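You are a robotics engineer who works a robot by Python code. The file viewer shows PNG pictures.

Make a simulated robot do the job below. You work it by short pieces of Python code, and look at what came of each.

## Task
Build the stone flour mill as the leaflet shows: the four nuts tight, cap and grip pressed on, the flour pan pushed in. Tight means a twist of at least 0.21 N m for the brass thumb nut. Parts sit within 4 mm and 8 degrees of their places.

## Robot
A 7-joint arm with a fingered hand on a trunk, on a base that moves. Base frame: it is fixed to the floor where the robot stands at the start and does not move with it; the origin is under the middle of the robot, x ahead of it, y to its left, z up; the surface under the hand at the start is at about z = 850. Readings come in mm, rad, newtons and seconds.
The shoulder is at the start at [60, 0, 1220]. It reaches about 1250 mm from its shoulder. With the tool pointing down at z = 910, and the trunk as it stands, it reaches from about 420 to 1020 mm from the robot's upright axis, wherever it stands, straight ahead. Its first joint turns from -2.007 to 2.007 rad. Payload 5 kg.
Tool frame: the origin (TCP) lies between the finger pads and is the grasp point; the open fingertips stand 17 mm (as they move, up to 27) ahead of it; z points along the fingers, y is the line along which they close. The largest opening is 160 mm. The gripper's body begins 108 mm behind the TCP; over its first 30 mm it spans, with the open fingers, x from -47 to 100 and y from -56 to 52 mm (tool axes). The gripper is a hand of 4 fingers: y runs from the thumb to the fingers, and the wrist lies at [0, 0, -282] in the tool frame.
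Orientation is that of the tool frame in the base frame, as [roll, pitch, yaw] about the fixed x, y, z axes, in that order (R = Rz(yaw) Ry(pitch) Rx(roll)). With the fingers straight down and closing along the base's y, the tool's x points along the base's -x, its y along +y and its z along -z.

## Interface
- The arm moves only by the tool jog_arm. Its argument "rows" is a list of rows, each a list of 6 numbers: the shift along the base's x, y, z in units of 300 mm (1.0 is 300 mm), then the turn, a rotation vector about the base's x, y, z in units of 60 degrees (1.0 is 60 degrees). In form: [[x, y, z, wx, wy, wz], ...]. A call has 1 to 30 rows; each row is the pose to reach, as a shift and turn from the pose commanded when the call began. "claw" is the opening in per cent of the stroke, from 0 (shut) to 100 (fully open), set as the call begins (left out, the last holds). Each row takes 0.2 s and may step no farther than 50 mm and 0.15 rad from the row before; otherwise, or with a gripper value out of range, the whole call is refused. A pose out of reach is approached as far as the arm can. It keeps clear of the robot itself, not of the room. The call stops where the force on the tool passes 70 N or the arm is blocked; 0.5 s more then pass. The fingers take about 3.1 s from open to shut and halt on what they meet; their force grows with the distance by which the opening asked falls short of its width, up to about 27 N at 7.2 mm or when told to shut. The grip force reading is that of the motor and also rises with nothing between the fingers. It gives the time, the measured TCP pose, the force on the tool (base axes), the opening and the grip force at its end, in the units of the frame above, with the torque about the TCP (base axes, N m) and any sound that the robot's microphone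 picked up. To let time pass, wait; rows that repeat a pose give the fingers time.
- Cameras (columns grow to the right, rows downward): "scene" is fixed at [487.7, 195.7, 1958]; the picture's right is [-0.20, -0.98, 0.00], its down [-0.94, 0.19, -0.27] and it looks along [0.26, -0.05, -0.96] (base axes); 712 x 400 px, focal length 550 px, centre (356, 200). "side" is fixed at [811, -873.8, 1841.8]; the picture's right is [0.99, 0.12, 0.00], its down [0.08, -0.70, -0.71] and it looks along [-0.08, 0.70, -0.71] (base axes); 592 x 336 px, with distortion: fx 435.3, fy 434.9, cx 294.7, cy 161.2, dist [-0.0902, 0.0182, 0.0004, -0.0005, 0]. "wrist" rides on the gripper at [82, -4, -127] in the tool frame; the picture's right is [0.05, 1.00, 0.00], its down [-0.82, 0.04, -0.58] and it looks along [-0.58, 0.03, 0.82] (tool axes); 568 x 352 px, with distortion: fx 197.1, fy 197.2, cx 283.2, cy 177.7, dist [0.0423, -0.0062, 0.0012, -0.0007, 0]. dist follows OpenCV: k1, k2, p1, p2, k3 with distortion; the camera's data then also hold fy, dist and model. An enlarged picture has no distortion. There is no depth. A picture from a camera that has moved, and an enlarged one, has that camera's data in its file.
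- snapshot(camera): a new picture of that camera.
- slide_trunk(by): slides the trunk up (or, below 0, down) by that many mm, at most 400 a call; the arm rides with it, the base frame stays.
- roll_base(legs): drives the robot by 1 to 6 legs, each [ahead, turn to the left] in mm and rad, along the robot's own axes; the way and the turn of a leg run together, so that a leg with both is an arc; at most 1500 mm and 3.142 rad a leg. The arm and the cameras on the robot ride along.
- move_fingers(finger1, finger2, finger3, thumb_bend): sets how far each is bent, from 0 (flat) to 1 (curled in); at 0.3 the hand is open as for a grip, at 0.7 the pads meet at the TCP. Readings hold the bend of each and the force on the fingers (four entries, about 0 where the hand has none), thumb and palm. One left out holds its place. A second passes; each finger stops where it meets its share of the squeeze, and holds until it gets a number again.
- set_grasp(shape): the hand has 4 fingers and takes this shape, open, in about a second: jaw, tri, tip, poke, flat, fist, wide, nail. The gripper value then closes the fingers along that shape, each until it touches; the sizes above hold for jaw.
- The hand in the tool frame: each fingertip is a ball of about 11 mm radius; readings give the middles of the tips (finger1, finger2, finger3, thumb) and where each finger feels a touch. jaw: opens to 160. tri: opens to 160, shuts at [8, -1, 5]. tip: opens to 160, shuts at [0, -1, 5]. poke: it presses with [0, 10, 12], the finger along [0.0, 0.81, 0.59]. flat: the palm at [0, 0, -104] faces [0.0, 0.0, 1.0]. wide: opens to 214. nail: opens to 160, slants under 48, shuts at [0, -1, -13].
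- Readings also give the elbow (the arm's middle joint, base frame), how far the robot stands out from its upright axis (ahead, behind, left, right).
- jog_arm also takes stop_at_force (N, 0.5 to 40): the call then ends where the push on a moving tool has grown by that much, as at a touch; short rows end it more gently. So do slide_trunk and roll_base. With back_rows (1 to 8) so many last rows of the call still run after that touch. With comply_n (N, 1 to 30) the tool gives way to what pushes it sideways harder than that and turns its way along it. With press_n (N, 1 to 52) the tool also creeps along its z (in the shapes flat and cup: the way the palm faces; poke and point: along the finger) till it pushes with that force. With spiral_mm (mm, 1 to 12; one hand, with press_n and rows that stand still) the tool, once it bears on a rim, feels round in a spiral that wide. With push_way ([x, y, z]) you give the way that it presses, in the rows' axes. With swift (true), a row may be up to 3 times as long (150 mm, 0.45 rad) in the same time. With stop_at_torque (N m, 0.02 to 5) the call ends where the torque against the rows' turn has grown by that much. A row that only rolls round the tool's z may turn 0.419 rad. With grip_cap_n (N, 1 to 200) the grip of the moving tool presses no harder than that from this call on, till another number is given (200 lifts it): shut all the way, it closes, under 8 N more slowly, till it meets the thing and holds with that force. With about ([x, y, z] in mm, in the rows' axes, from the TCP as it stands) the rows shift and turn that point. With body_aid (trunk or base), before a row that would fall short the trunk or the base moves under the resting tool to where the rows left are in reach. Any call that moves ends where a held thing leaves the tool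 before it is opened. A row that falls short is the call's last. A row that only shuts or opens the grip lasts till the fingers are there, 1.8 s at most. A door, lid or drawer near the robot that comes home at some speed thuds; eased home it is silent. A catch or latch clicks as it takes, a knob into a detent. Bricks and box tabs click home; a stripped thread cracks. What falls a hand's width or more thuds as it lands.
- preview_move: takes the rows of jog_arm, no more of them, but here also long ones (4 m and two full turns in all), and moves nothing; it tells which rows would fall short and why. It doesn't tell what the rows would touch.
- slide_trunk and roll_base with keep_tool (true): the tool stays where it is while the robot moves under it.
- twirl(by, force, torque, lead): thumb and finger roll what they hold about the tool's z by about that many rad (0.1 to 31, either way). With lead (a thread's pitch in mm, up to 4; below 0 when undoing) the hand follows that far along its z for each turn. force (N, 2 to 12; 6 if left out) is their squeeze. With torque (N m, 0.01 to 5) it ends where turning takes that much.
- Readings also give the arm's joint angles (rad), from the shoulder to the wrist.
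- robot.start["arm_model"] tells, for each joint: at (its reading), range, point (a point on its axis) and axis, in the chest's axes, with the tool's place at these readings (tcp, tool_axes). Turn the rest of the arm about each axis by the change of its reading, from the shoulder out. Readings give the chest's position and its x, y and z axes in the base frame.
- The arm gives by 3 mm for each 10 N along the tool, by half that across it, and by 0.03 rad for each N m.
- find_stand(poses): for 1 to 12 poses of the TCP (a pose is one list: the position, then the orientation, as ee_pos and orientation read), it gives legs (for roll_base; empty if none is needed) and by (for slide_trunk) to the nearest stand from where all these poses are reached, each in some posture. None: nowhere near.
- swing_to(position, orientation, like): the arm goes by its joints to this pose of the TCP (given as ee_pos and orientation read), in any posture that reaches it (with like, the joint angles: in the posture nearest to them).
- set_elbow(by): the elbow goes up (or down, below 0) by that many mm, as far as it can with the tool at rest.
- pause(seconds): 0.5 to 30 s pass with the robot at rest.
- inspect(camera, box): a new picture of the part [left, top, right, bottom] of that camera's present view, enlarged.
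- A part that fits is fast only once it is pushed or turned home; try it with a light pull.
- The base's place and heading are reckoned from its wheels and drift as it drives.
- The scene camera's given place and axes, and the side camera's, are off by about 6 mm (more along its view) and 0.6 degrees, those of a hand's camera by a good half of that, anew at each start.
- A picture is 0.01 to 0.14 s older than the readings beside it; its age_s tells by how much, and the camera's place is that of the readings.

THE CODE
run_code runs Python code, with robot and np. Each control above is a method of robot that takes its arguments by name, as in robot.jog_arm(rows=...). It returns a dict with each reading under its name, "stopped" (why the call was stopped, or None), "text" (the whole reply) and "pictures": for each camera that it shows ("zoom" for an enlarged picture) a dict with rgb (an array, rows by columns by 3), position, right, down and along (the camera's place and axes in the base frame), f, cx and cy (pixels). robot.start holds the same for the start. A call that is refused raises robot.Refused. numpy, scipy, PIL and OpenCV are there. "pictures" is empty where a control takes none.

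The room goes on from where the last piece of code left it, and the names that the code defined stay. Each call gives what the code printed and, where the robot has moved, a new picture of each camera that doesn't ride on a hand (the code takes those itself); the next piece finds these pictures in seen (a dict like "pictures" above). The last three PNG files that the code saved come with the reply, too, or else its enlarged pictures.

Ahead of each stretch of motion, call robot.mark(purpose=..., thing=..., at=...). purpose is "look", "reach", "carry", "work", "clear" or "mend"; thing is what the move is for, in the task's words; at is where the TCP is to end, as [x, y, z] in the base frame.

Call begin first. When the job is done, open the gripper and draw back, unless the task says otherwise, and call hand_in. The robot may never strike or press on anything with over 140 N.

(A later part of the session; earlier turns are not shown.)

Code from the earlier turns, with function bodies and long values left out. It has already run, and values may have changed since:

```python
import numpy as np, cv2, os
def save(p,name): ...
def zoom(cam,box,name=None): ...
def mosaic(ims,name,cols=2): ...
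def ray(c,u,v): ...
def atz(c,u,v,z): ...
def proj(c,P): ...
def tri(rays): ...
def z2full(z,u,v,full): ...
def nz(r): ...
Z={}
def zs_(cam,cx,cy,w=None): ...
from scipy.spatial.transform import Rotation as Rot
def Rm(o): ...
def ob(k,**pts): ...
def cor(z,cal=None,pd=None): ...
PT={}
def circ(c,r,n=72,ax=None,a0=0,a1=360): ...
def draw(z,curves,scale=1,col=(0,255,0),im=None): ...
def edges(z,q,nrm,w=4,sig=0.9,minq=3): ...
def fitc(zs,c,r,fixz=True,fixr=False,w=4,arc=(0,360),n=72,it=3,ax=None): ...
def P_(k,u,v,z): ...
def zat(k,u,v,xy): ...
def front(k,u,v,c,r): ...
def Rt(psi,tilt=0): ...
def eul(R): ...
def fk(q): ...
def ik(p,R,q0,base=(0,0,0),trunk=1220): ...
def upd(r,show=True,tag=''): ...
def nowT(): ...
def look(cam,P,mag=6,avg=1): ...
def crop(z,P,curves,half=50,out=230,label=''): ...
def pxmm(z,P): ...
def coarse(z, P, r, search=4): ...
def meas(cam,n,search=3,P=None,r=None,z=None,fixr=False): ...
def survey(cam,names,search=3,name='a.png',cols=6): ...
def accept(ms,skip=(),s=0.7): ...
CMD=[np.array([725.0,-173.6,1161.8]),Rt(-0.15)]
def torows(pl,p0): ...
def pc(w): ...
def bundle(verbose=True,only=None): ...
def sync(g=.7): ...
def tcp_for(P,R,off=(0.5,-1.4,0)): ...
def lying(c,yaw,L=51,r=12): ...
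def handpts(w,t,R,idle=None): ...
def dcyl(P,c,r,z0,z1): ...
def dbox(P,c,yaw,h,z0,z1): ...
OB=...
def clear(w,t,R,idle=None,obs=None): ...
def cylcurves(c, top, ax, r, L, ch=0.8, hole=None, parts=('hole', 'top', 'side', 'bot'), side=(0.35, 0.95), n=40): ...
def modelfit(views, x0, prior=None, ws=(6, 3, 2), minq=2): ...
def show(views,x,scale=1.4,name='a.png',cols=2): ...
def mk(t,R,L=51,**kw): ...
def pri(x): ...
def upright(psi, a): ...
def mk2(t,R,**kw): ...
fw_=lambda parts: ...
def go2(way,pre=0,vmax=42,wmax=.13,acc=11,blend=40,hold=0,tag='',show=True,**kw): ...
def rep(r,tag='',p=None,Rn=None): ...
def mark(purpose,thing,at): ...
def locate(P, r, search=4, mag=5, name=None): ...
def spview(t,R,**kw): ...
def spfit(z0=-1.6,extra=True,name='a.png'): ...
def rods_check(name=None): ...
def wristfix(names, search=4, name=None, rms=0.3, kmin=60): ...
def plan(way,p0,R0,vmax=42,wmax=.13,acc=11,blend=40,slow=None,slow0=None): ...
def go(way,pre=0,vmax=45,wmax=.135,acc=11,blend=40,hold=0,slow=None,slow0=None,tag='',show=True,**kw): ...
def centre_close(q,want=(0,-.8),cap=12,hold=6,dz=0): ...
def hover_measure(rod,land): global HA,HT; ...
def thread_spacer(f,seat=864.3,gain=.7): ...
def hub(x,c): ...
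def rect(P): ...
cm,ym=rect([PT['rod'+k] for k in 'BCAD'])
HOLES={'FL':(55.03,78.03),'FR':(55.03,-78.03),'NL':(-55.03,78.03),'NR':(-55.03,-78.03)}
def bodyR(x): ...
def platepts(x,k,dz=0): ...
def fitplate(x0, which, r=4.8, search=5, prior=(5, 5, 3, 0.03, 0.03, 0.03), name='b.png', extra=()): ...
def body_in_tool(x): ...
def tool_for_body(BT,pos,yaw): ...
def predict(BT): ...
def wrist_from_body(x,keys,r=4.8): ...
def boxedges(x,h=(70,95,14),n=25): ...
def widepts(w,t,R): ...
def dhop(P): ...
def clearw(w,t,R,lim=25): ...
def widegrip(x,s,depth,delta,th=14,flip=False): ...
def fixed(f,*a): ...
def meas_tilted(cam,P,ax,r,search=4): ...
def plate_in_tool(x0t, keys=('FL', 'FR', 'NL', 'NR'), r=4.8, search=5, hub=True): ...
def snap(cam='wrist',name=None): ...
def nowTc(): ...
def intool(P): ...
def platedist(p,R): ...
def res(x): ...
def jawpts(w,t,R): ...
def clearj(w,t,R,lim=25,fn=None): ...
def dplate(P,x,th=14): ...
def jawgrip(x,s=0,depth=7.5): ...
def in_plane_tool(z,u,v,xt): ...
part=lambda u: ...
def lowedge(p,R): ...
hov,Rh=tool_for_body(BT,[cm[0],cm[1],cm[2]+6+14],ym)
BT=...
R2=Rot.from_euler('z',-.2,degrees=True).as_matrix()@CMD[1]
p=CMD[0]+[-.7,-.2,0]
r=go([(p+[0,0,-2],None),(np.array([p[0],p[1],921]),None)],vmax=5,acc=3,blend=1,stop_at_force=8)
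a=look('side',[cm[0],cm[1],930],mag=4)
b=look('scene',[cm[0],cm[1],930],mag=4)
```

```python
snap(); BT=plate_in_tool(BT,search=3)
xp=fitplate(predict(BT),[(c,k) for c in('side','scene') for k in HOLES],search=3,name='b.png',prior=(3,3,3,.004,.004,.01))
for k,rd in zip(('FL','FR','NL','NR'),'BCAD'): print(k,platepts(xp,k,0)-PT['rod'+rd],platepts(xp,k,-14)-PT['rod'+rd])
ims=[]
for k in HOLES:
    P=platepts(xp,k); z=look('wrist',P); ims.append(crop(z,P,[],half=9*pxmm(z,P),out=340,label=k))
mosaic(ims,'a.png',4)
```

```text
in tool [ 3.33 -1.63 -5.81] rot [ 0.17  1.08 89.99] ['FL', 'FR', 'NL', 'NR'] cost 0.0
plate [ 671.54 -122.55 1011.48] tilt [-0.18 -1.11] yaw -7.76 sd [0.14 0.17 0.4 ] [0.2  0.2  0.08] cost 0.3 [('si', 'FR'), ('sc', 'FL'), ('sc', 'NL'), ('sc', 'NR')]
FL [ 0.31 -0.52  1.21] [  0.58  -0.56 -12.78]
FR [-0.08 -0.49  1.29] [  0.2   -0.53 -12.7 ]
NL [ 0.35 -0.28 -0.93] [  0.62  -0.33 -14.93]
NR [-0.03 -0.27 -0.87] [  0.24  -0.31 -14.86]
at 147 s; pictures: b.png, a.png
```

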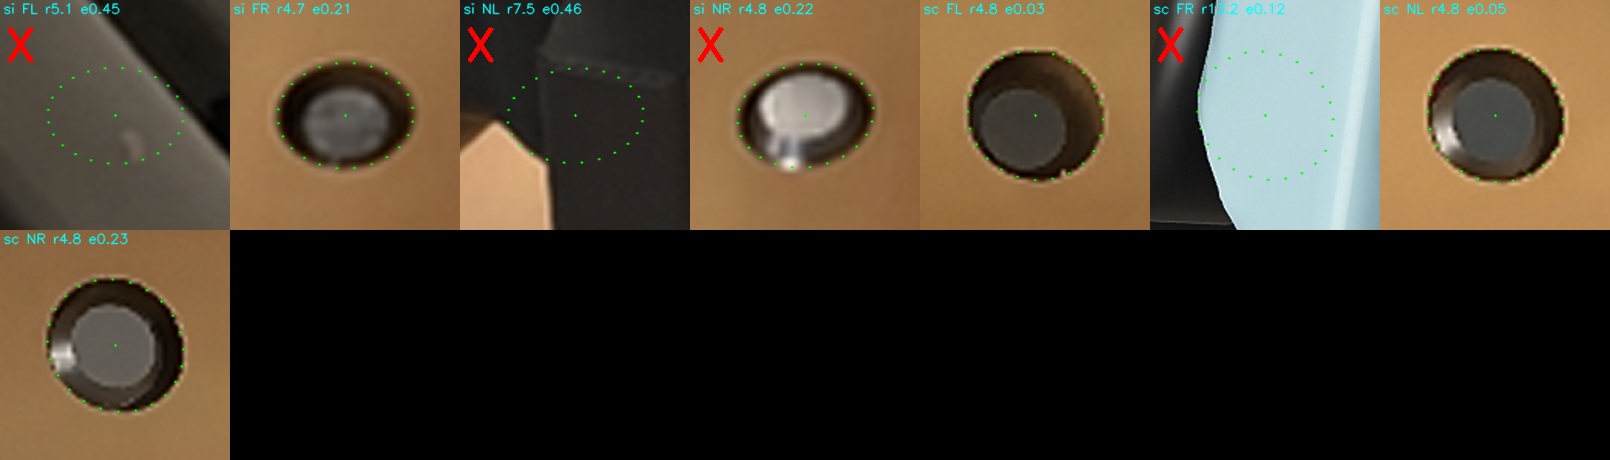

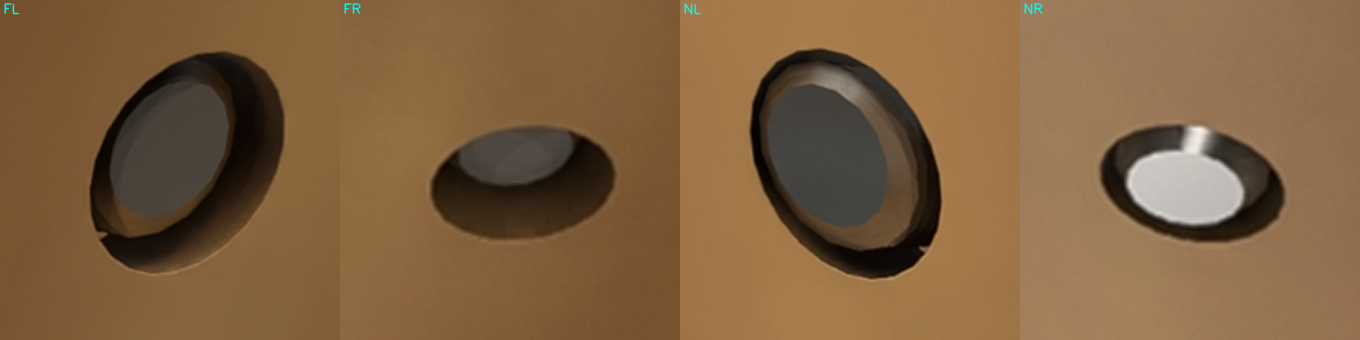

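```python
p=CMD[0]+[-.4,.45,0]; R2=Rot.from_euler('y',.7,degrees=True).as_matrix()@CMD[1]
r=go([(p+[0,0,-.5],R2),(p+[0,0,-86],None)],vmax=5,acc=2,blend=.5,stop_at_force=12)
print(r['fingertips'])
a=look('side',[cm[0],cm[1],930],mag=4); b=look('scene',[cm[0],cm[1],930],mag=4); mosaic([a,b],'a.png')
```

```text
t151.5 p[672.8, -123.5, 925.0] psi -97.8 F[-0.8, -0.3, 9.6] T[0.05, -0.02, -0.01] w132.9 g26.8 ff[8.5, 9.3, 8.2, 0.1, 26.4, 0.0] err[0.1 2.5 5.2] [-0.2  -0.15 -0.01] touch: [[29.2, 68.0, 7.2], [-0.5, 67.4, 6.7], [-30.2, 68.3, 5.9], [-0.7, -72.5, -2.2]]
[[30.5, 76.8, 7.3], [0.5, 75.5, 6.7], [-30.5, 76.1, 5.7], [0.0, -80.9, 4.4]]
at 152 s; pictures: scene, side, a.png
```

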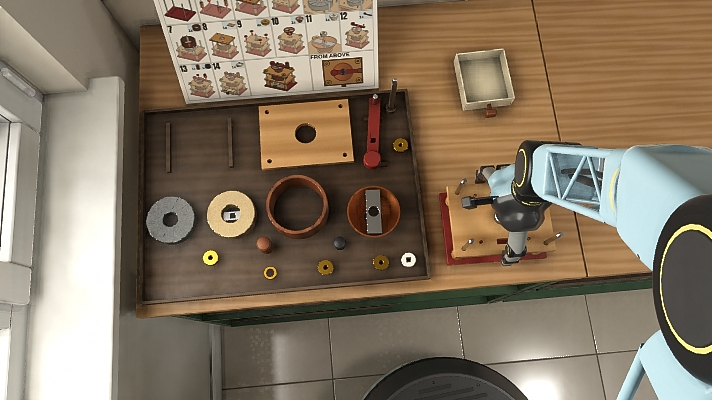

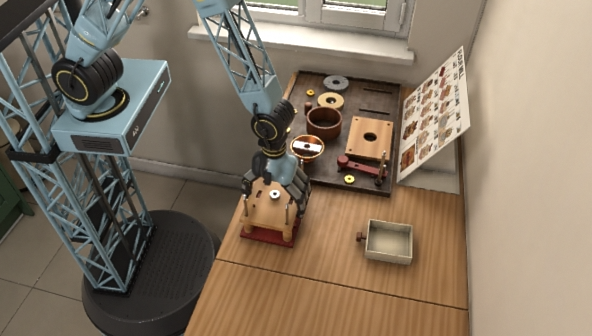

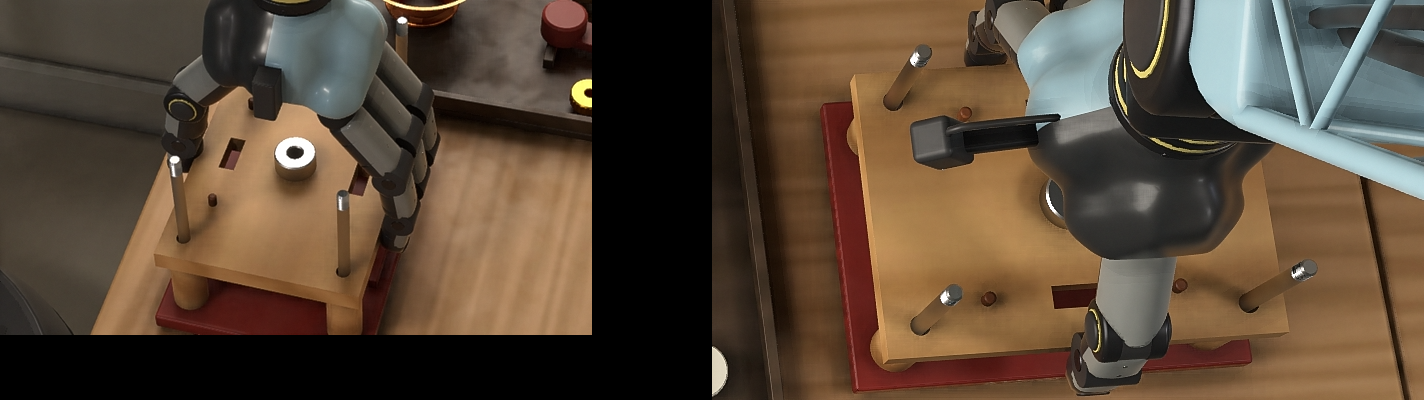

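```python
mark('clear','lower plate',CMD[0]+[0,0,125])
p=CMD[0].copy()
r=go([(p+[0,0,4],None)],hold=2,claw=100)
r=go([(p+[0,0,125],None)],acc=12)
# check seat and measure the bed stone while the hand is out of the scene camera's way
zb_=look('scene',PT['bed'],avg=2)
x,e,k=fitc(zb_,PT['bed'],15); print('bed eye',x,e); x2,e,k=fitc(zb_,PT['bed']+[0,0,1],47.2); print('bed outer',x2,e)
s=PT['bed']; Rv=Rt(-97.6); g_=tcp_for([s[0],s[1],860.3+18.5+1.5],Rv,(0,-1.2,0))
OB['run']=fixed(dcyl,PT['run'].copy(),48,858,PT['run'][2]+1); OB.pop('bed'); OB.pop('p2',None); OB['p2']=fixed(dbox,PT['p2C'].copy(),-6.7,(70,95),868,881)
print(clearj(122,g_,Rv),clearj(122,g_+[0,0,40],Rv))
mark('reach','bed stone',g_)
r=go([(CMD[0]+[15,60,20],Rv),([790,400,1030],None),([g_[0],g_[1]-4,975],None),(g_,None)],blend=[30,80,45],slow=(45,13),claw=pc(122))
print(r['fingertips'])
snap(name='c.png'); t,R=nowTc()
m=meas('wrist','bed',5,z=look('wrist',PT['bed'],mag=3)); print(intool(m['x'][:3]),m['x'],m['e'],m['k'])
mosaic([m['im'],look('side',t,mag=5)],'a.png')
```

```text
t152.6 p[671.7, -125.1, 924.3] psi -97.8 F[0.85, -0.13, 0.31] T[-0.01, 0.02, 0.0] w144.9 g0.0 ff[0.0, 0.1, 0.0, 0.0, 0.0, 0.1] err[-1.   1.   0.5] [-0.29  0.03 -0.02] 
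 t154.3 p[672.2, -124.3, 1046.6] psi -97.8 F[0.5, -0.6, 0.2] T[-0.01, 0.0, -0.03] w159.6 g0.1 ff[0.1, 0.0, 0.0, 0.1, 0.1, 0.1] err[-0.5  1.8  1.8] [-0.29  0.03 -0.02] 
bed eye [810.59 511.76 879.78  14.96] 0.2271332789731552
bed outer [810.29 511.48 880.78  47.91] 0.22154083657427653
{'floor': (3.5, 1), 'sill': (15.3, 5)} {}
 t159.2 p[810.5, 512.5, 881.7] psi -97.7 F[-0.2, 0.7, 0.6] T[0.02, -0.03, -0.02] w120.3 g0.0 ff[0.0, 0.1, 0.1, 0.1, 0.0, 0.0] err[-1.2  0.8  1.4] [-0.52  0.04 -0.12] 
[[29.6, 70.2, 7.6], [-0.2, 70.7, 6.7], [-31.0, 71.4, 6.6], [0.6, -73.8, 4.5]]
[-1.02 -0.72  2.65] [809.79 510.96 879.78  15.08] 0.2379385330367323 72
at 159 s; pictures: scene, side, c.png, a.png
```

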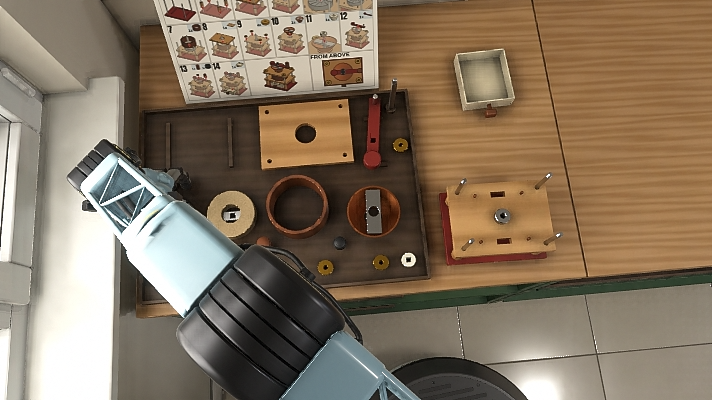

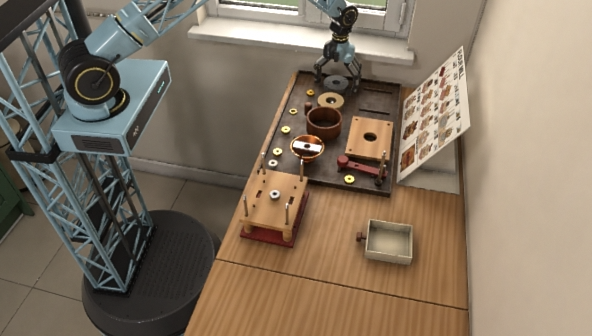

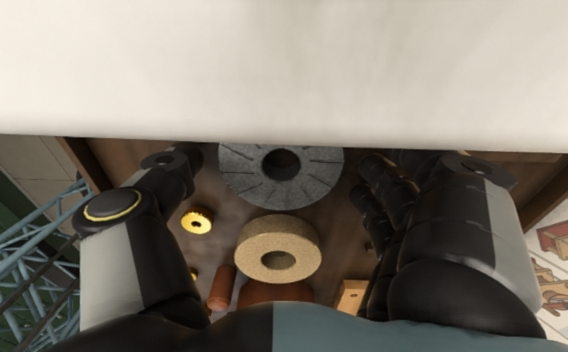

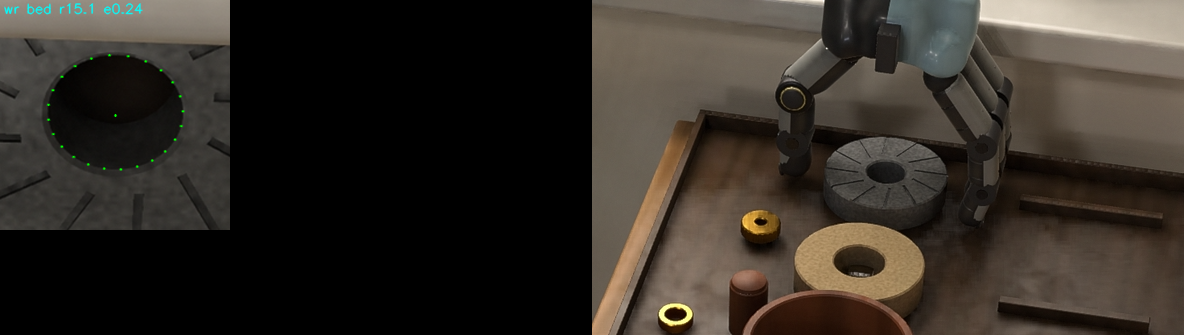

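```python
ms=rods_check()
def plate_edges_fit(x0,th,cams=('scene','side'),extra=None,name='a.png',mag=4.5):
    views=[]
    for cam in cams:
        z=look(cam,x0[:3],mag=mag,avg=2)
        def f(x,c):
            E=boxedges(x,(x[6],x[7],th),30)[:4]; return [e[3:-3] for e in E]+(extra(x) if extra else [])
        views.append((z,f))
    x,e,k=modelfit(views,[*x0[:6],70,95],lambda y:np.r_[y[3:5]/.02,(y[6:]-[70,95])/.5],ws=(4,3,2))
    print('plate',x[:3],'tilt',np.degrees(x[3:5]),'yaw %.2f'%np.degrees(x[5]),x[6:],'e %.2f'%e,k)
    if name: show(views,x,1.2,name)
    return x
xp1=plate_edges_fit(np.array([cm[0],cm[1],930.3,0,0,np.radians(ym)]),14,extra=lambda x:[circ(x[:3]+bodyR(x)@[0,0,16],6.2,40)])
p=CMD[0]+CMD[1]@[-1.,0,0]
r=go([(p+[0,0,-1],None),(p+[0,0,-5],None)],vmax=1.5,acc=1.5,blend=.5,stop_at_force=1.5)
r=go((CMD[0]+[0,0,.3],None),hold=7,claw=0,grip_cap_n=200); print(r['fingertips'])
```

```text
scene rodA [ 0.01 -0.14] r 3.26 e 0.29 k 60
scene rodB [-0.06 -0.02] r 3.21 e 0.36 k 57
scene rodC [-0.05  0.06] r 3.14 e 0.24 k 56
scene rodD [-0.26 -0.03] r 3.17 e 0.28 k 65
plate [ 670.75 -122.24  930.44] tilt [ 0.17 -0.21] yaw -7.68 [69.96 95.  ] e 0.25 252
 t160.3 p[811.2, 512.6, 877.3] psi -97.7 F[0.4, 0.1, -0.5] T[0.0, 0.0, 0.0] w120.3 g0.0 ff[0.0, 0.0, 0.1, 0.0, 0.1, 0.0] err[-0.4  1.9  2. ] [-0.52  0.04 -0.12] 
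 t163.4 p[811.7, 512.7, 877.2] psi -97.8 F[0.26, -0.02, 0.51] T[0.03, -0.14, 0.01] w83.0 g26.9 ff[9.7, 8.4, 9.5, 0.0, 26.8, 0.0] err[0.1 2.  1.6] [-0.3  -0.05 -0.24] touch: [[27.3, 39.5, 7.7], [0.8, 46.8, 6.0], [-26.6, 38.8, 5.5], [-0.8, -49.4, 3.9]]
[[30.3, 44.3, 6.3], [-0.2, 54.5, 6.2], [-29.6, 46.3, 5.7], [0.0, -57.4, 4.1]]
at 163 s; pictures: scene, side, a.png
```

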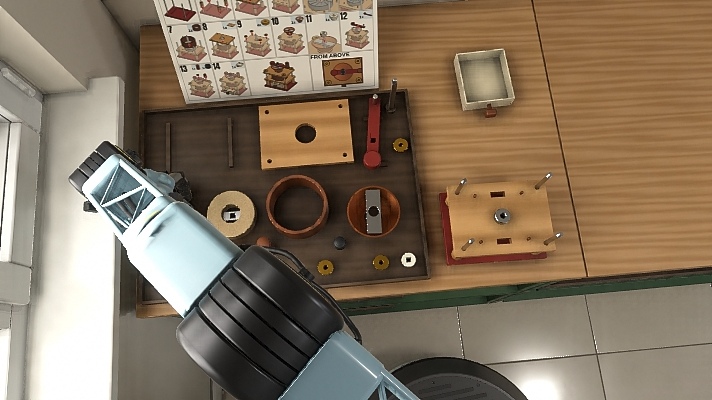

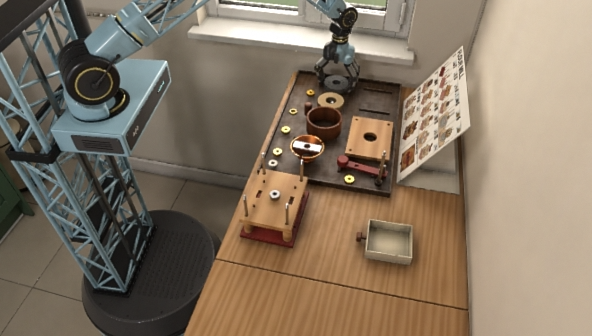

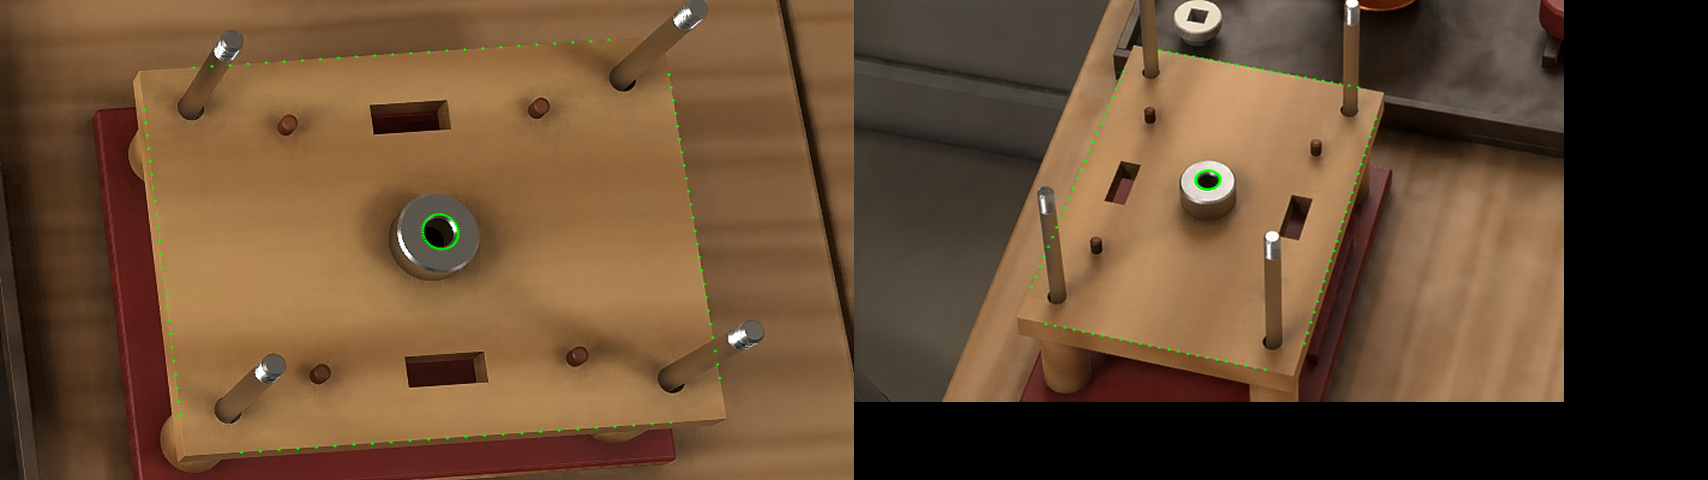

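```python
HUB=np.array([xp1[0],xp1[1],946.4])
def discview(t,R,r,L,hole,parts=('hole','top','side','bot'),ch=1.,**kw):
    return lambda x,c: cylcurves(c,t+R@x[:3],R@np.array([x[3],x[4],1.]),r,L,ch=ch,hole=hole,parts=parts,n=60,**kw)
snap(); t,R=nowTc(); m=meas('wrist','bed',5,P=t+R@[0,-1.3,-2.5],z=look('wrist',t,mag=3)); q=intool(m['x'][:3]); print(q,m['x'][3],m['e'])
hov=HUB+[0,0,6]-Rv@(q+[0,0,21])
mark('carry','bed stone',hov-[0,0,22])
r=go([(CMD[0]+[0,-5,70],None),([770,380,1055],Rv),([hov[0],hov[1]+5,1060],None),(hov,None)],vmax=40,acc=8,blend=[35,80,40],slow=(15,9))
def disc_hover(r_,L,hole,q0,target,fixed_parts=(('hole','top','bot'),('hole','top','bot')),ch=1.,wparts=('hole','top','bot'),wmag=2,fmag=6,land=('rodA','rodB','rodC','rodD')):
    snap(name='c.png'); g=wristfix(list(land)); t,R=nowTc()
    zw=look('wrist',t+R@(q0+[0,0,L/2]),mag=wmag,avg=2); vw=[(zw,discview(t,R,r_,L,hole,wparts,ch))]
    x,e,k=modelfit(vw,[*q0,0,0],lambda y:np.r_[(y[2]-q0[2])/2,y[3:5]/.03],ws=(8,5,3,2)); a=R@np.array([x[3],x[4],1]); a/=np.linalg.norm(a); top=t+R@x[:3]
    print('in tool',x[:3],np.degrees(x[3:5]),'e %.2f'%e,k,'| wrist: foot-target',top+a*L-target,'lean',np.degrees(a[:2]))
    fw_=lambda parts:(lambda x,c: cylcurves(c,x[:3],np.array([x[3],x[4],-1.]),r_,L,ch=ch,hole=hole,parts=parts,n=60))
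    vf=[(look(cam,top-[0,0,L/2],mag=fmag),fw_(p)) for cam,p in zip(('side','scene'),fixed_parts)]
    y,e,k=modelfit(vf,[*top,*a[:2]],lambda y:np.r_[(y[:3]-top)/2,(y[3:5]-a[:2])/.005],ws=(6,4,2))
    f1=y[:3]+L*np.array([y[3],y[4],-1])-target; print('fixed: foot-target',f1,'lean',np.degrees(y[3:5]),'e %.2f'%e,k)
    mosaic([draw(z,f(y,cor(z)),1.1) for z,f in vf]+[draw(zw,vw[0][1](x,cor(zw)),1.2)],'a.png',2)
    return f1,top+a*L-target,x
if not r['stopped']: f1,f2,xh=disc_hover(48,22,(15,1.),q-[0,0,1],HUB)
```

```text
[-0.86 -0.29 -2.49] 15.072115540127683 0.12540631933216256
 t168.9 p[670.2, -119.8, 972.5] psi -97.6 F[1.0, 0.3, -4.3] T[0.03, -0.03, 0.01] w82.1 g27.2 ff[9.3, 8.1, 9.9, 0.0, 26.2, 0.1] err[-1.   1.6  1.6] [-0.28  0.07 -0.01] touch: [[26.8, 38.3, 6.7], [-0.2, 46.8, 6.2], [-26.9, 38.7, 6.1], [-0.9, -47.4, 4.6]]
wrist rodA [0.04 0.92] r 2.97 e 0.35 k 70
wrist rodB [0.16 0.96] r 2.96 e 0.36 k 68
wrist rodC [-1.9   5.97] r 3.02 e 0.66 k 57
wrist rodD [0.04 0.84] r 2.96 e 0.16 k 72
fix from ['rodD'] [ 0.21 -0.28  0.32] [-0.  0.  0.] cost 0.1 true-cmd [-0.55  1.23  1.63]
in tool [-0.35 -0.2  -3.84] [-0.18 -0.35] e 0.21 121 | wrist: foot-target [-0.57  1.56  7.99] lean [-0.48 -0.49]
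fixed: foot-target [-0.8   1.18  8.18] lean [-0.39 -0.44] e 0.32 148
at 169 s; pictures: scene, side, c.png, a.png
```

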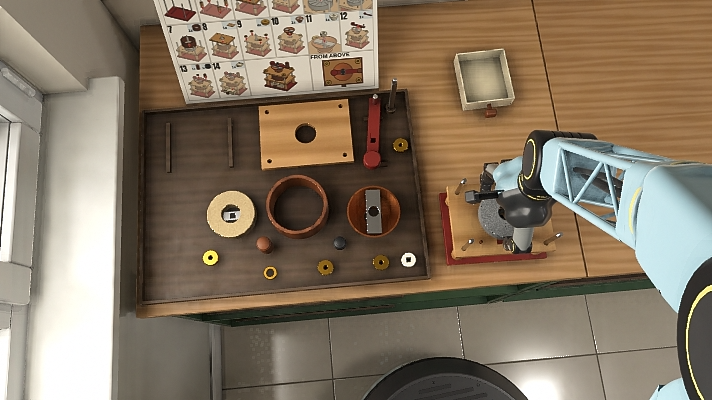

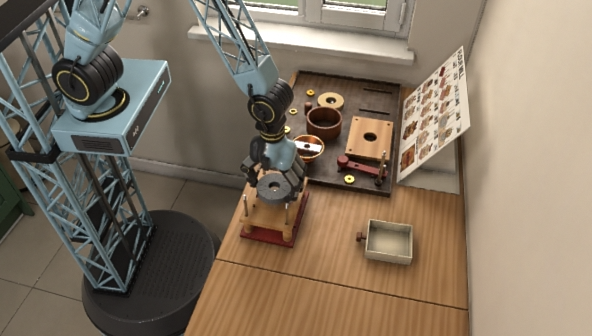

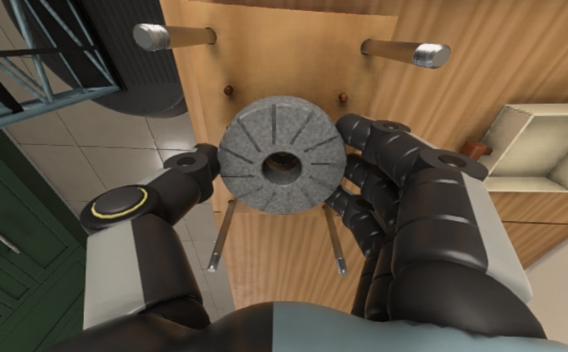

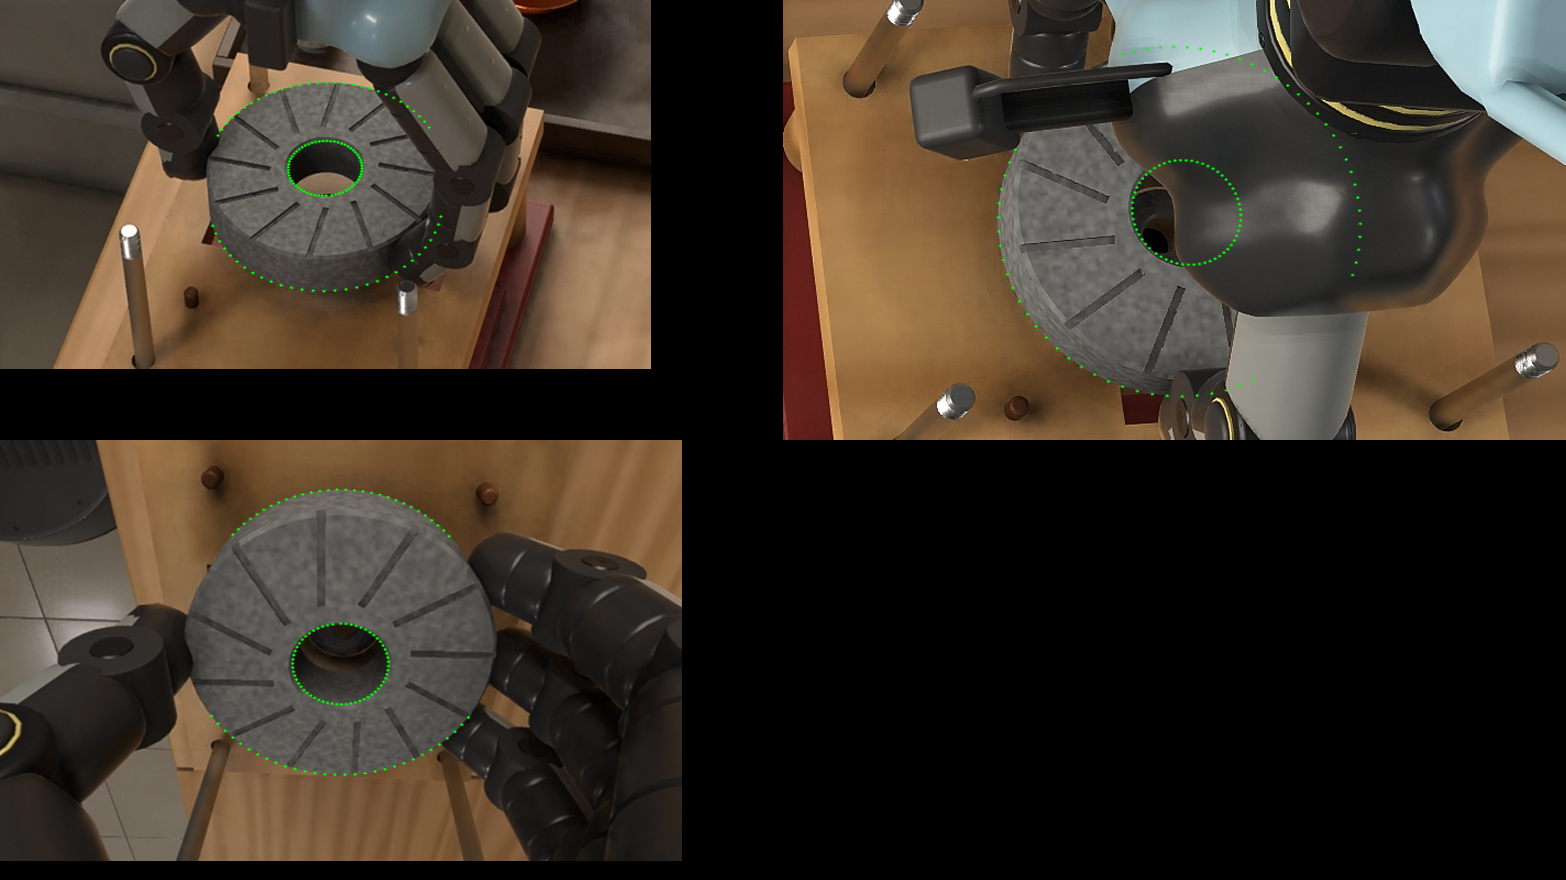

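```python
p=CMD[0]+[.7,-1.2,0]
r=go([(p+[0,0,-2],None),(p+[0,0,-27],None)],vmax=4,acc=2,blend=1,stop_at_force=7)
a=look('side',HUB,mag=5); b=look('scene',HUB,mag=5); snap(); c=look('wrist',HUB,mag=3); mosaic([a,b,c],'a.png')
```

```text
t171.3 p[672.3, -121.7, 948.8] psi -97.7 F[0.2, -0.4, -1.7] T[-0.03, -0.06, 0.02] w78.6 g27.4 ff[8.0, 8.0, 9.8, 0.0, 25.2, 0.1] err[0.4 0.9 4.9] [-0.32 -0.22 -0.12] STOP: stopped in row 8: the force on the tool changed by as much as was asked; the commanded pose now lies on the row's line, as far along as the tool got touch: [[26.5, 36.6, 6.2], [0.6, 46.7, 5.8], [-28.4, 39.5, 5.7], [-1.3, -47.5, 4.9]] | stopped in row 8: the force on the tool changed by as much as was asked; the commanded pose now lies on the row's line, as far along as the tool got
at 171 s; pictures: scene, side, a.png
```

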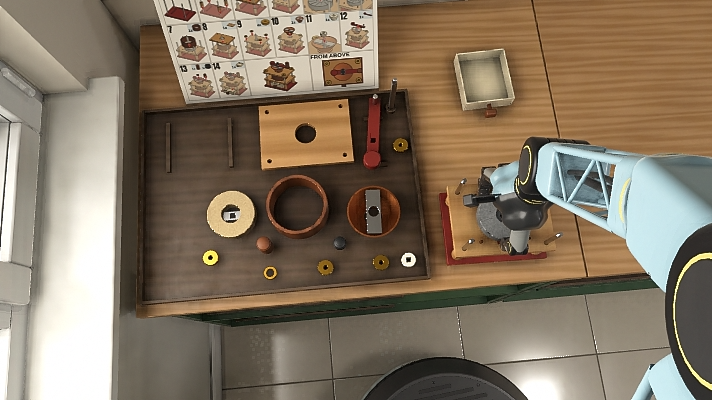

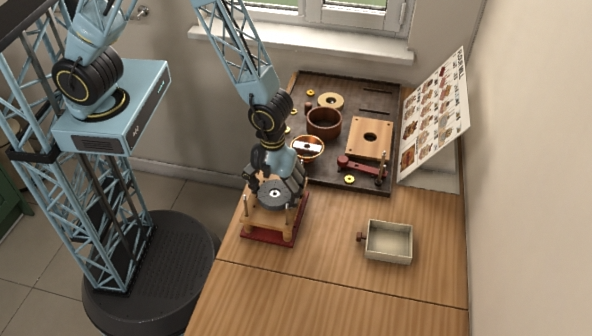

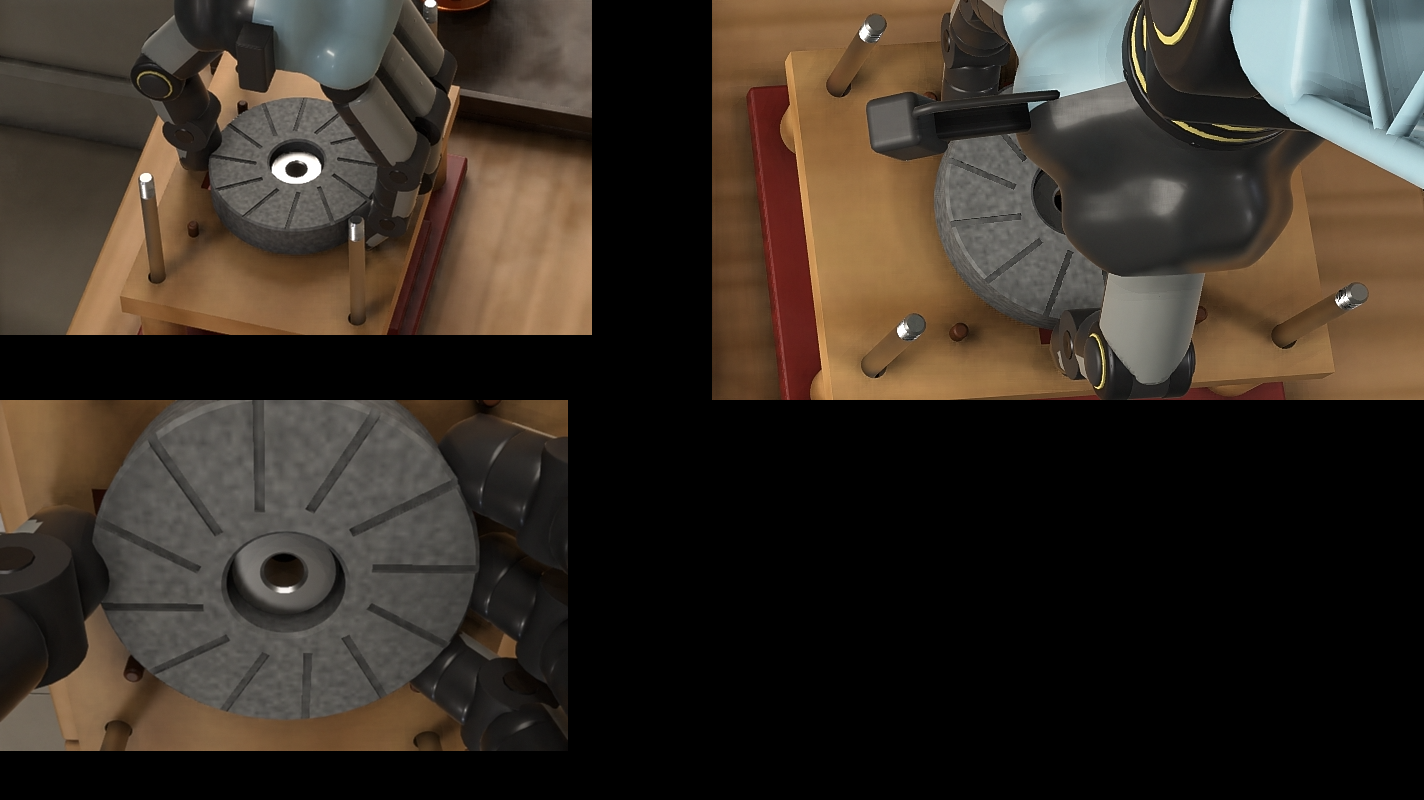

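```python
mark('clear','bed stone',CMD[0]+[0,0,105])
r=go([(CMD[0]+[0,0,100],None)],pre=3,claw=pc(116),acc=12,slow0=(10,8))
S=PT['shaft']
a=dict(Z['sc_crank']); b=look('side',S-[0,0,60],mag=6,avg=4); c=look('scene',S-[0,0,50],avg=4)
ims=[crop(a,S-[0,0,12],[],half=45,out=450),crop(b,S-[0,0,12],[],half=30,out=450),crop(c,S-[0,0,12],[],half=45,out=450),crop(a,S-[0,0,122],[],half=45,out=450),crop(b,S-[0,0,122],[],half=30,out=450),crop(c,S-[0,0,122],[],half=45,out=450)]
mosaic(ims,'a.png',3)
```

```text
t175.0 p[671.1, -119.2, 1048.3] psi -97.7 F[0.1, 0.5, -0.5] T[-0.03, 0.01, 0.01] w116.5 g0.0 ff[0.0, 0.0, 0.1, 0.0, 0.1, 0.1] err[-1.2  2.5 -0.5] [-0.32 -0.22 -0.12]
at 175 s; pictures: scene, side, a.png
```

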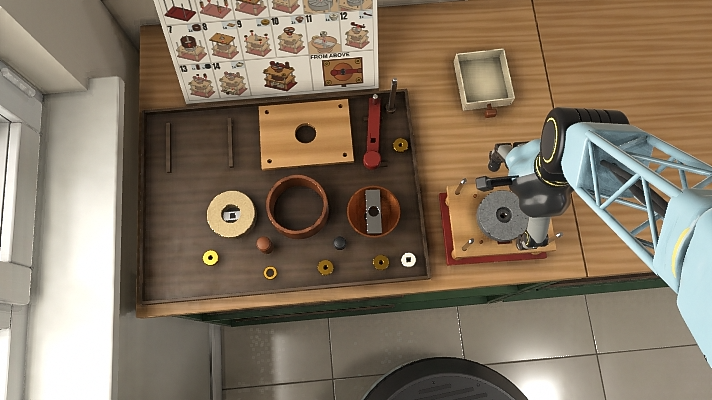

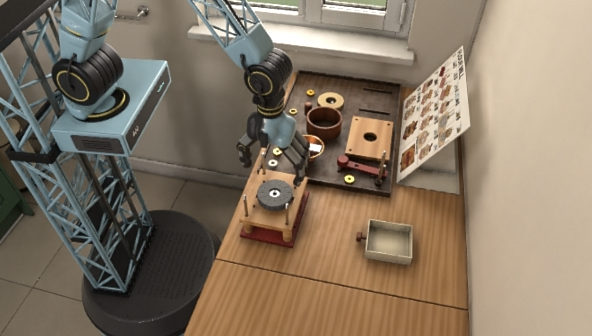

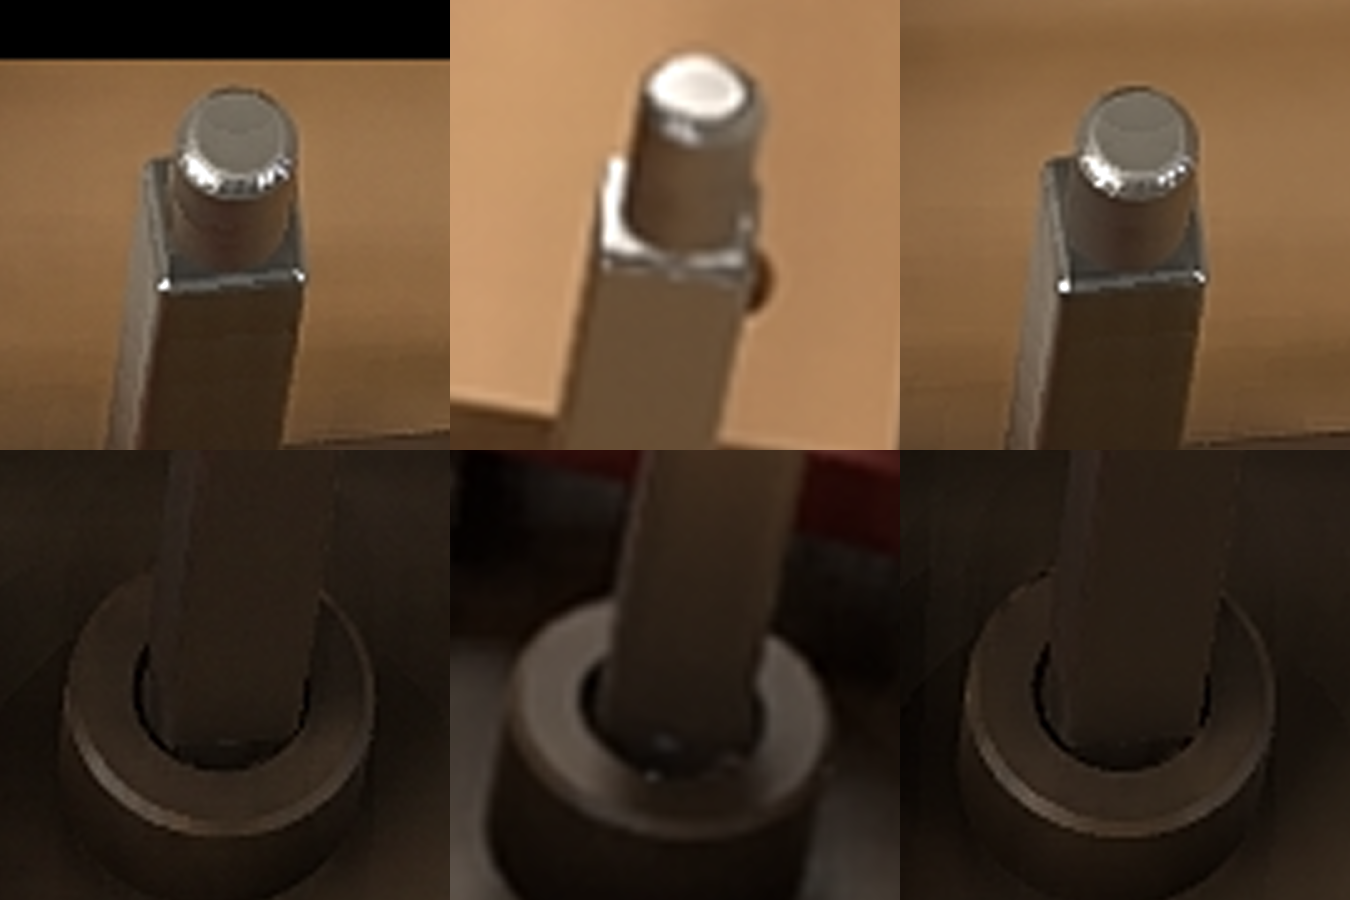

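```python
def sqcurves(c,top,R,a,z0,z1,n=20,edges_=True,face=True):
    # square bar: top = centre of its top face, R = its axes (z up); silhouette edges between depths z0..z1 and the top face outline
    K=np.array([[1,1],[1,-1],[-1,-1],[-1,1]])*a/2.; out=[]
    v=R.T@(c['position']-top); ang=[np.arctan2(np.cross(np.r_[-v[:2],0],np.r_[k-v[:2],0])[2],(-v[:2])@(k-v[:2])) for k in K]
    if edges_:
        for i in(np.argmin(ang),np.argmax(ang)): out.append(top+np.c_[np.tile(K[i],(n,1)),-np.linspace(z0,z1,n)]@R.T)
    if face:
        for i in range(4): out.append(top+np.c_[np.linspace(K[i],K[(i+1)%4],n//2)[1:-1],np.zeros(n//2-2)]@R.T)
    return out
def shaftview(z0=3,z1=100,pin=True,face=False,a=10.):
    def f(x,c):
        R=bodyR(x); return sqcurves(c,x[:3],R,a,z0,z1,30,face=face)+([circ(x[:3]+R[:,2]*10.5,3.1,24,R[:,2])] if pin else [])
    return f
views=[(c,shaftview()),(b,shaftview())]
xs,e,k=modelfit(views,[S[0],S[1],S[2]-10.5,0,0,np.radians(-6.6)],lambda y:np.r_[y[3:5]/.02,(y[5]+.115)/.03],ws=(4,3,2)); print(xs[:3],np.degrees(xs[3:]),e,k)
Rs=Rt(-186.6); g_=tcp_for([xs[0],xs[1],960],Rs,(0,-1.0,0))
mark('reach','shaft',g_)
r=robot.set_grasp(shape='tip'); upd(r,False)
CMD[0]=CMD[0]+[-.6,1.5,0]
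r=go([([850,-20,1065],Rt(-165)),([g_[0],g_[1],1050],Rs),(g_,None)],claw=pc(50),blend=[50,30],slow=(55,13),acc=9)
print(r['fingertips'])
snap(name='c.png'); t,R=nowTc()
zw=look('wrist',t,mag=2.2,avg=2); views=[(zw,shaftview(3,90))]
y,e,k=modelfit(views,xs,lambda y:np.r_[(y[2]-xs[2])/.7,(y[3:5]-xs[3:5])/.003,(y[5]-xs[5])/.02],ws=(12,6,3,2)); print(y[:3]-xs[:3],np.degrees(y[3:]),e,k)
q=intool(y[:3]-bodyR(y)[:,2]*(y[2]-t[2]+5)); print('in tool at pad height',q)
show(views,y,1.5,'a.png',1)
```

```text
[963.06  24.   987.72] [ 0.07 -0.05 -8.43] 0.399421218225478 156
 t180.3 p[963.3, 22.4, 958.6] psi 173.5 F[-0.1, -0.2, 0.6] T[0.01, 0.02, -0.04] w50.8 g0.1 ff[0.0, 0.0, 0.0, 0.0, 0.0, 0.1] err[ 0.4 -0.6 -1.4] [0.19 0.38 0.13] 
[[30.1, 125.0, -15.6], [0.1, 35.2, 5.9], [-30.2, 125.1, -14.4], [-0.7, -38.2, 2.7]]
[-1.18 -0.51 -1.7 ] [ 0.19 -0.05 -4.28] 0.26537766759247206 82
in tool at pad height [-2.07 -2.28  5.02]
at 180 s; pictures: scene, side, c.png, a.png
```

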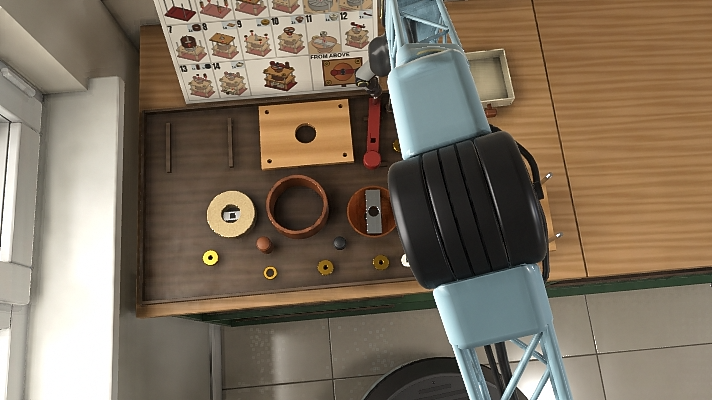

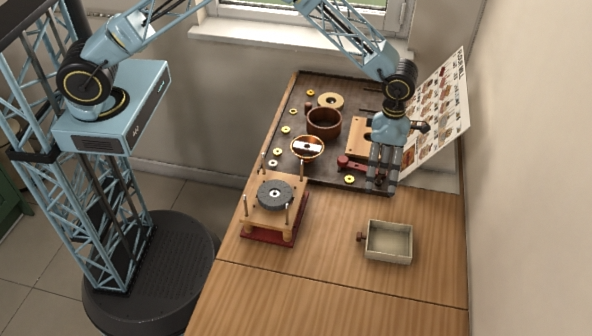

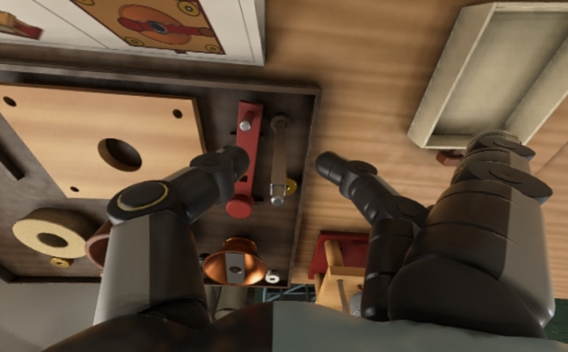

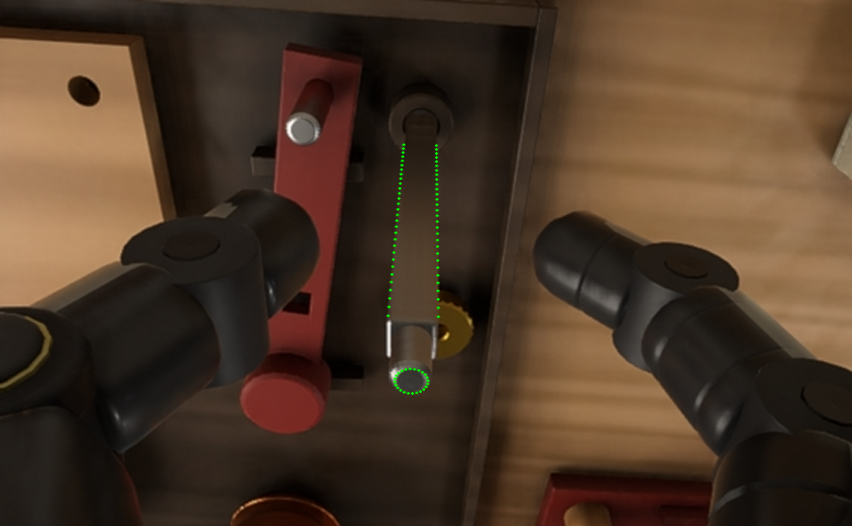

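```python
g=wristfix(['p2FR','p2FL','p2NL','p2C','run','bear'],name='b.png',rms=.36,kmin=55)
q=intool(xs[:3]-[0,0,33]); print(q)
m=meas('wrist','pin',3,P=xs[:3]+[0,0,10.5],r=3.1); print(intool(m['x'][:3]),m['x'][3]); save(m['im'],'a.png')
```

```text
wrist p2FR [ 0.56 -0.28] r 4.94 e 0.13 k 72
wrist p2FL [0.37 0.21] r 4.93 e 0.22 k 72
wrist p2NL [ 0.32 -0.18] r 4.90 e 0.01 k 72
wrist p2C [ 0.38 -0.21] r 22.78 e 0.23 k 72
wrist run [ 0.19 -0.13] r 18.92 e 0.19 k 55
wrist bear [ 0.76 -0.95] r 14.17 e 0.31 k 71
fix from ['p2FR', 'p2FL', 'p2NL', 'p2C', 'run', 'bear'] [-0.67  0.54 -0.33] [-0.02  0.06 -0.05] cost 0.9 true-cmd [ 0.13 -1.39 -1.63]
[-0.25 -2.36  3.66]
[ -0.32  -2.14 -39.84] 2.944691523818794
at 180 s; pictures: b.png, a.png
```

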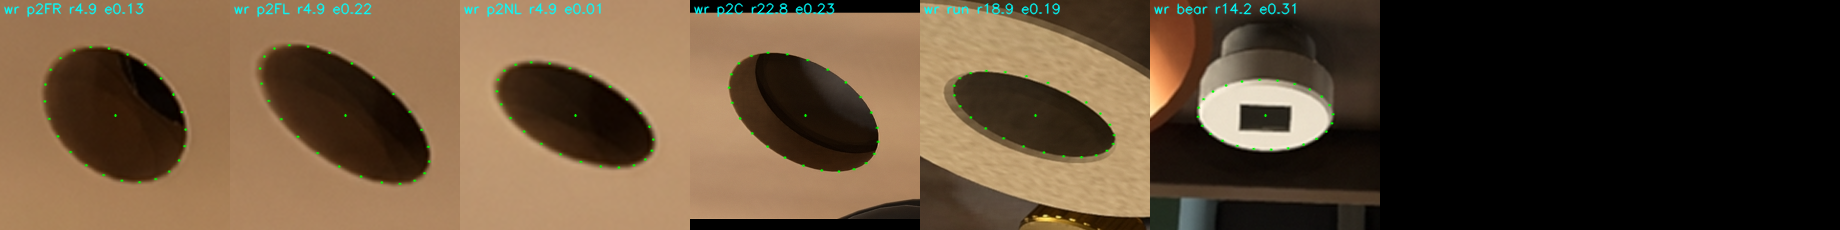

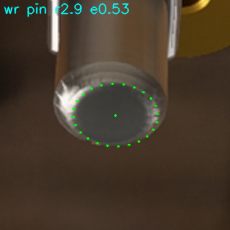

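```python
r=centre_close([-.3,-2.3],want=(0,-1.),cap=16,hold=8); print(r['fingertips'])
mark('carry','shaft',[HUB[0],HUB[1],1030])
r=go((CMD[0]+[0,0,45],None),vmax=14,acc=5,slow0=(16,7)); print(r['fingertips'])
snap(name='c.png'); t,R=nowTc()
zw=look('wrist',t-[0,0,20],mag=2.6,avg=2); zs1=look('side',t-[0,0,40],avg=2)
mosaic([cv2.resize(zw['rgb'],None,fx=1.5,fy=1.5),cv2.resize(zs1['rgb'],None,fx=1.5,fy=1.5)],'a.png')
```

```text
t182.6 p[963.0, 22.8, 958.2] psi 173.6 F[0.03, -0.02, 0.04] T[-0.02, 0.01, 0.01] w7.6 g15.6 ff[0.0, 3.5, 0.0, 0.1, 3.3, 0.0] err[ 0.2 -1.5 -1.8] [0.17 0.21 0.24] touch: [-, [-0.8, 1.5, 5.4], -, [-0.1, -7.9, 3.9]]
[[30.1, 124.0, -13.9], [0.4, 11.3, 5.9], [-30.0, 123.4, -13.6], [-0.1, -18.6, 3.9]]
 t184.2 p[961.0, 24.1, 1003.4] psi 173.6 F[-0.2, 0.0, -1.9] T[0.0, -0.02, -0.01] w6.7 g16.0 ff[0.0, 13.7, 0.1, 0.1, 13.9, 0.0] err[-1.8 -0.2 -1.6] [0.17 0.21 0.24] touch: [-, [0.0, 1.9, 5.9], -, [-0.2, -7.4, 4.0]]
[[29.5, 99.6, 2.5], [0.2, 10.2, 6.2], [-29.8, 98.7, 4.1], [0.6, -16.2, 2.7]]
at 184 s; pictures: scene, side, c.png, a.png
```

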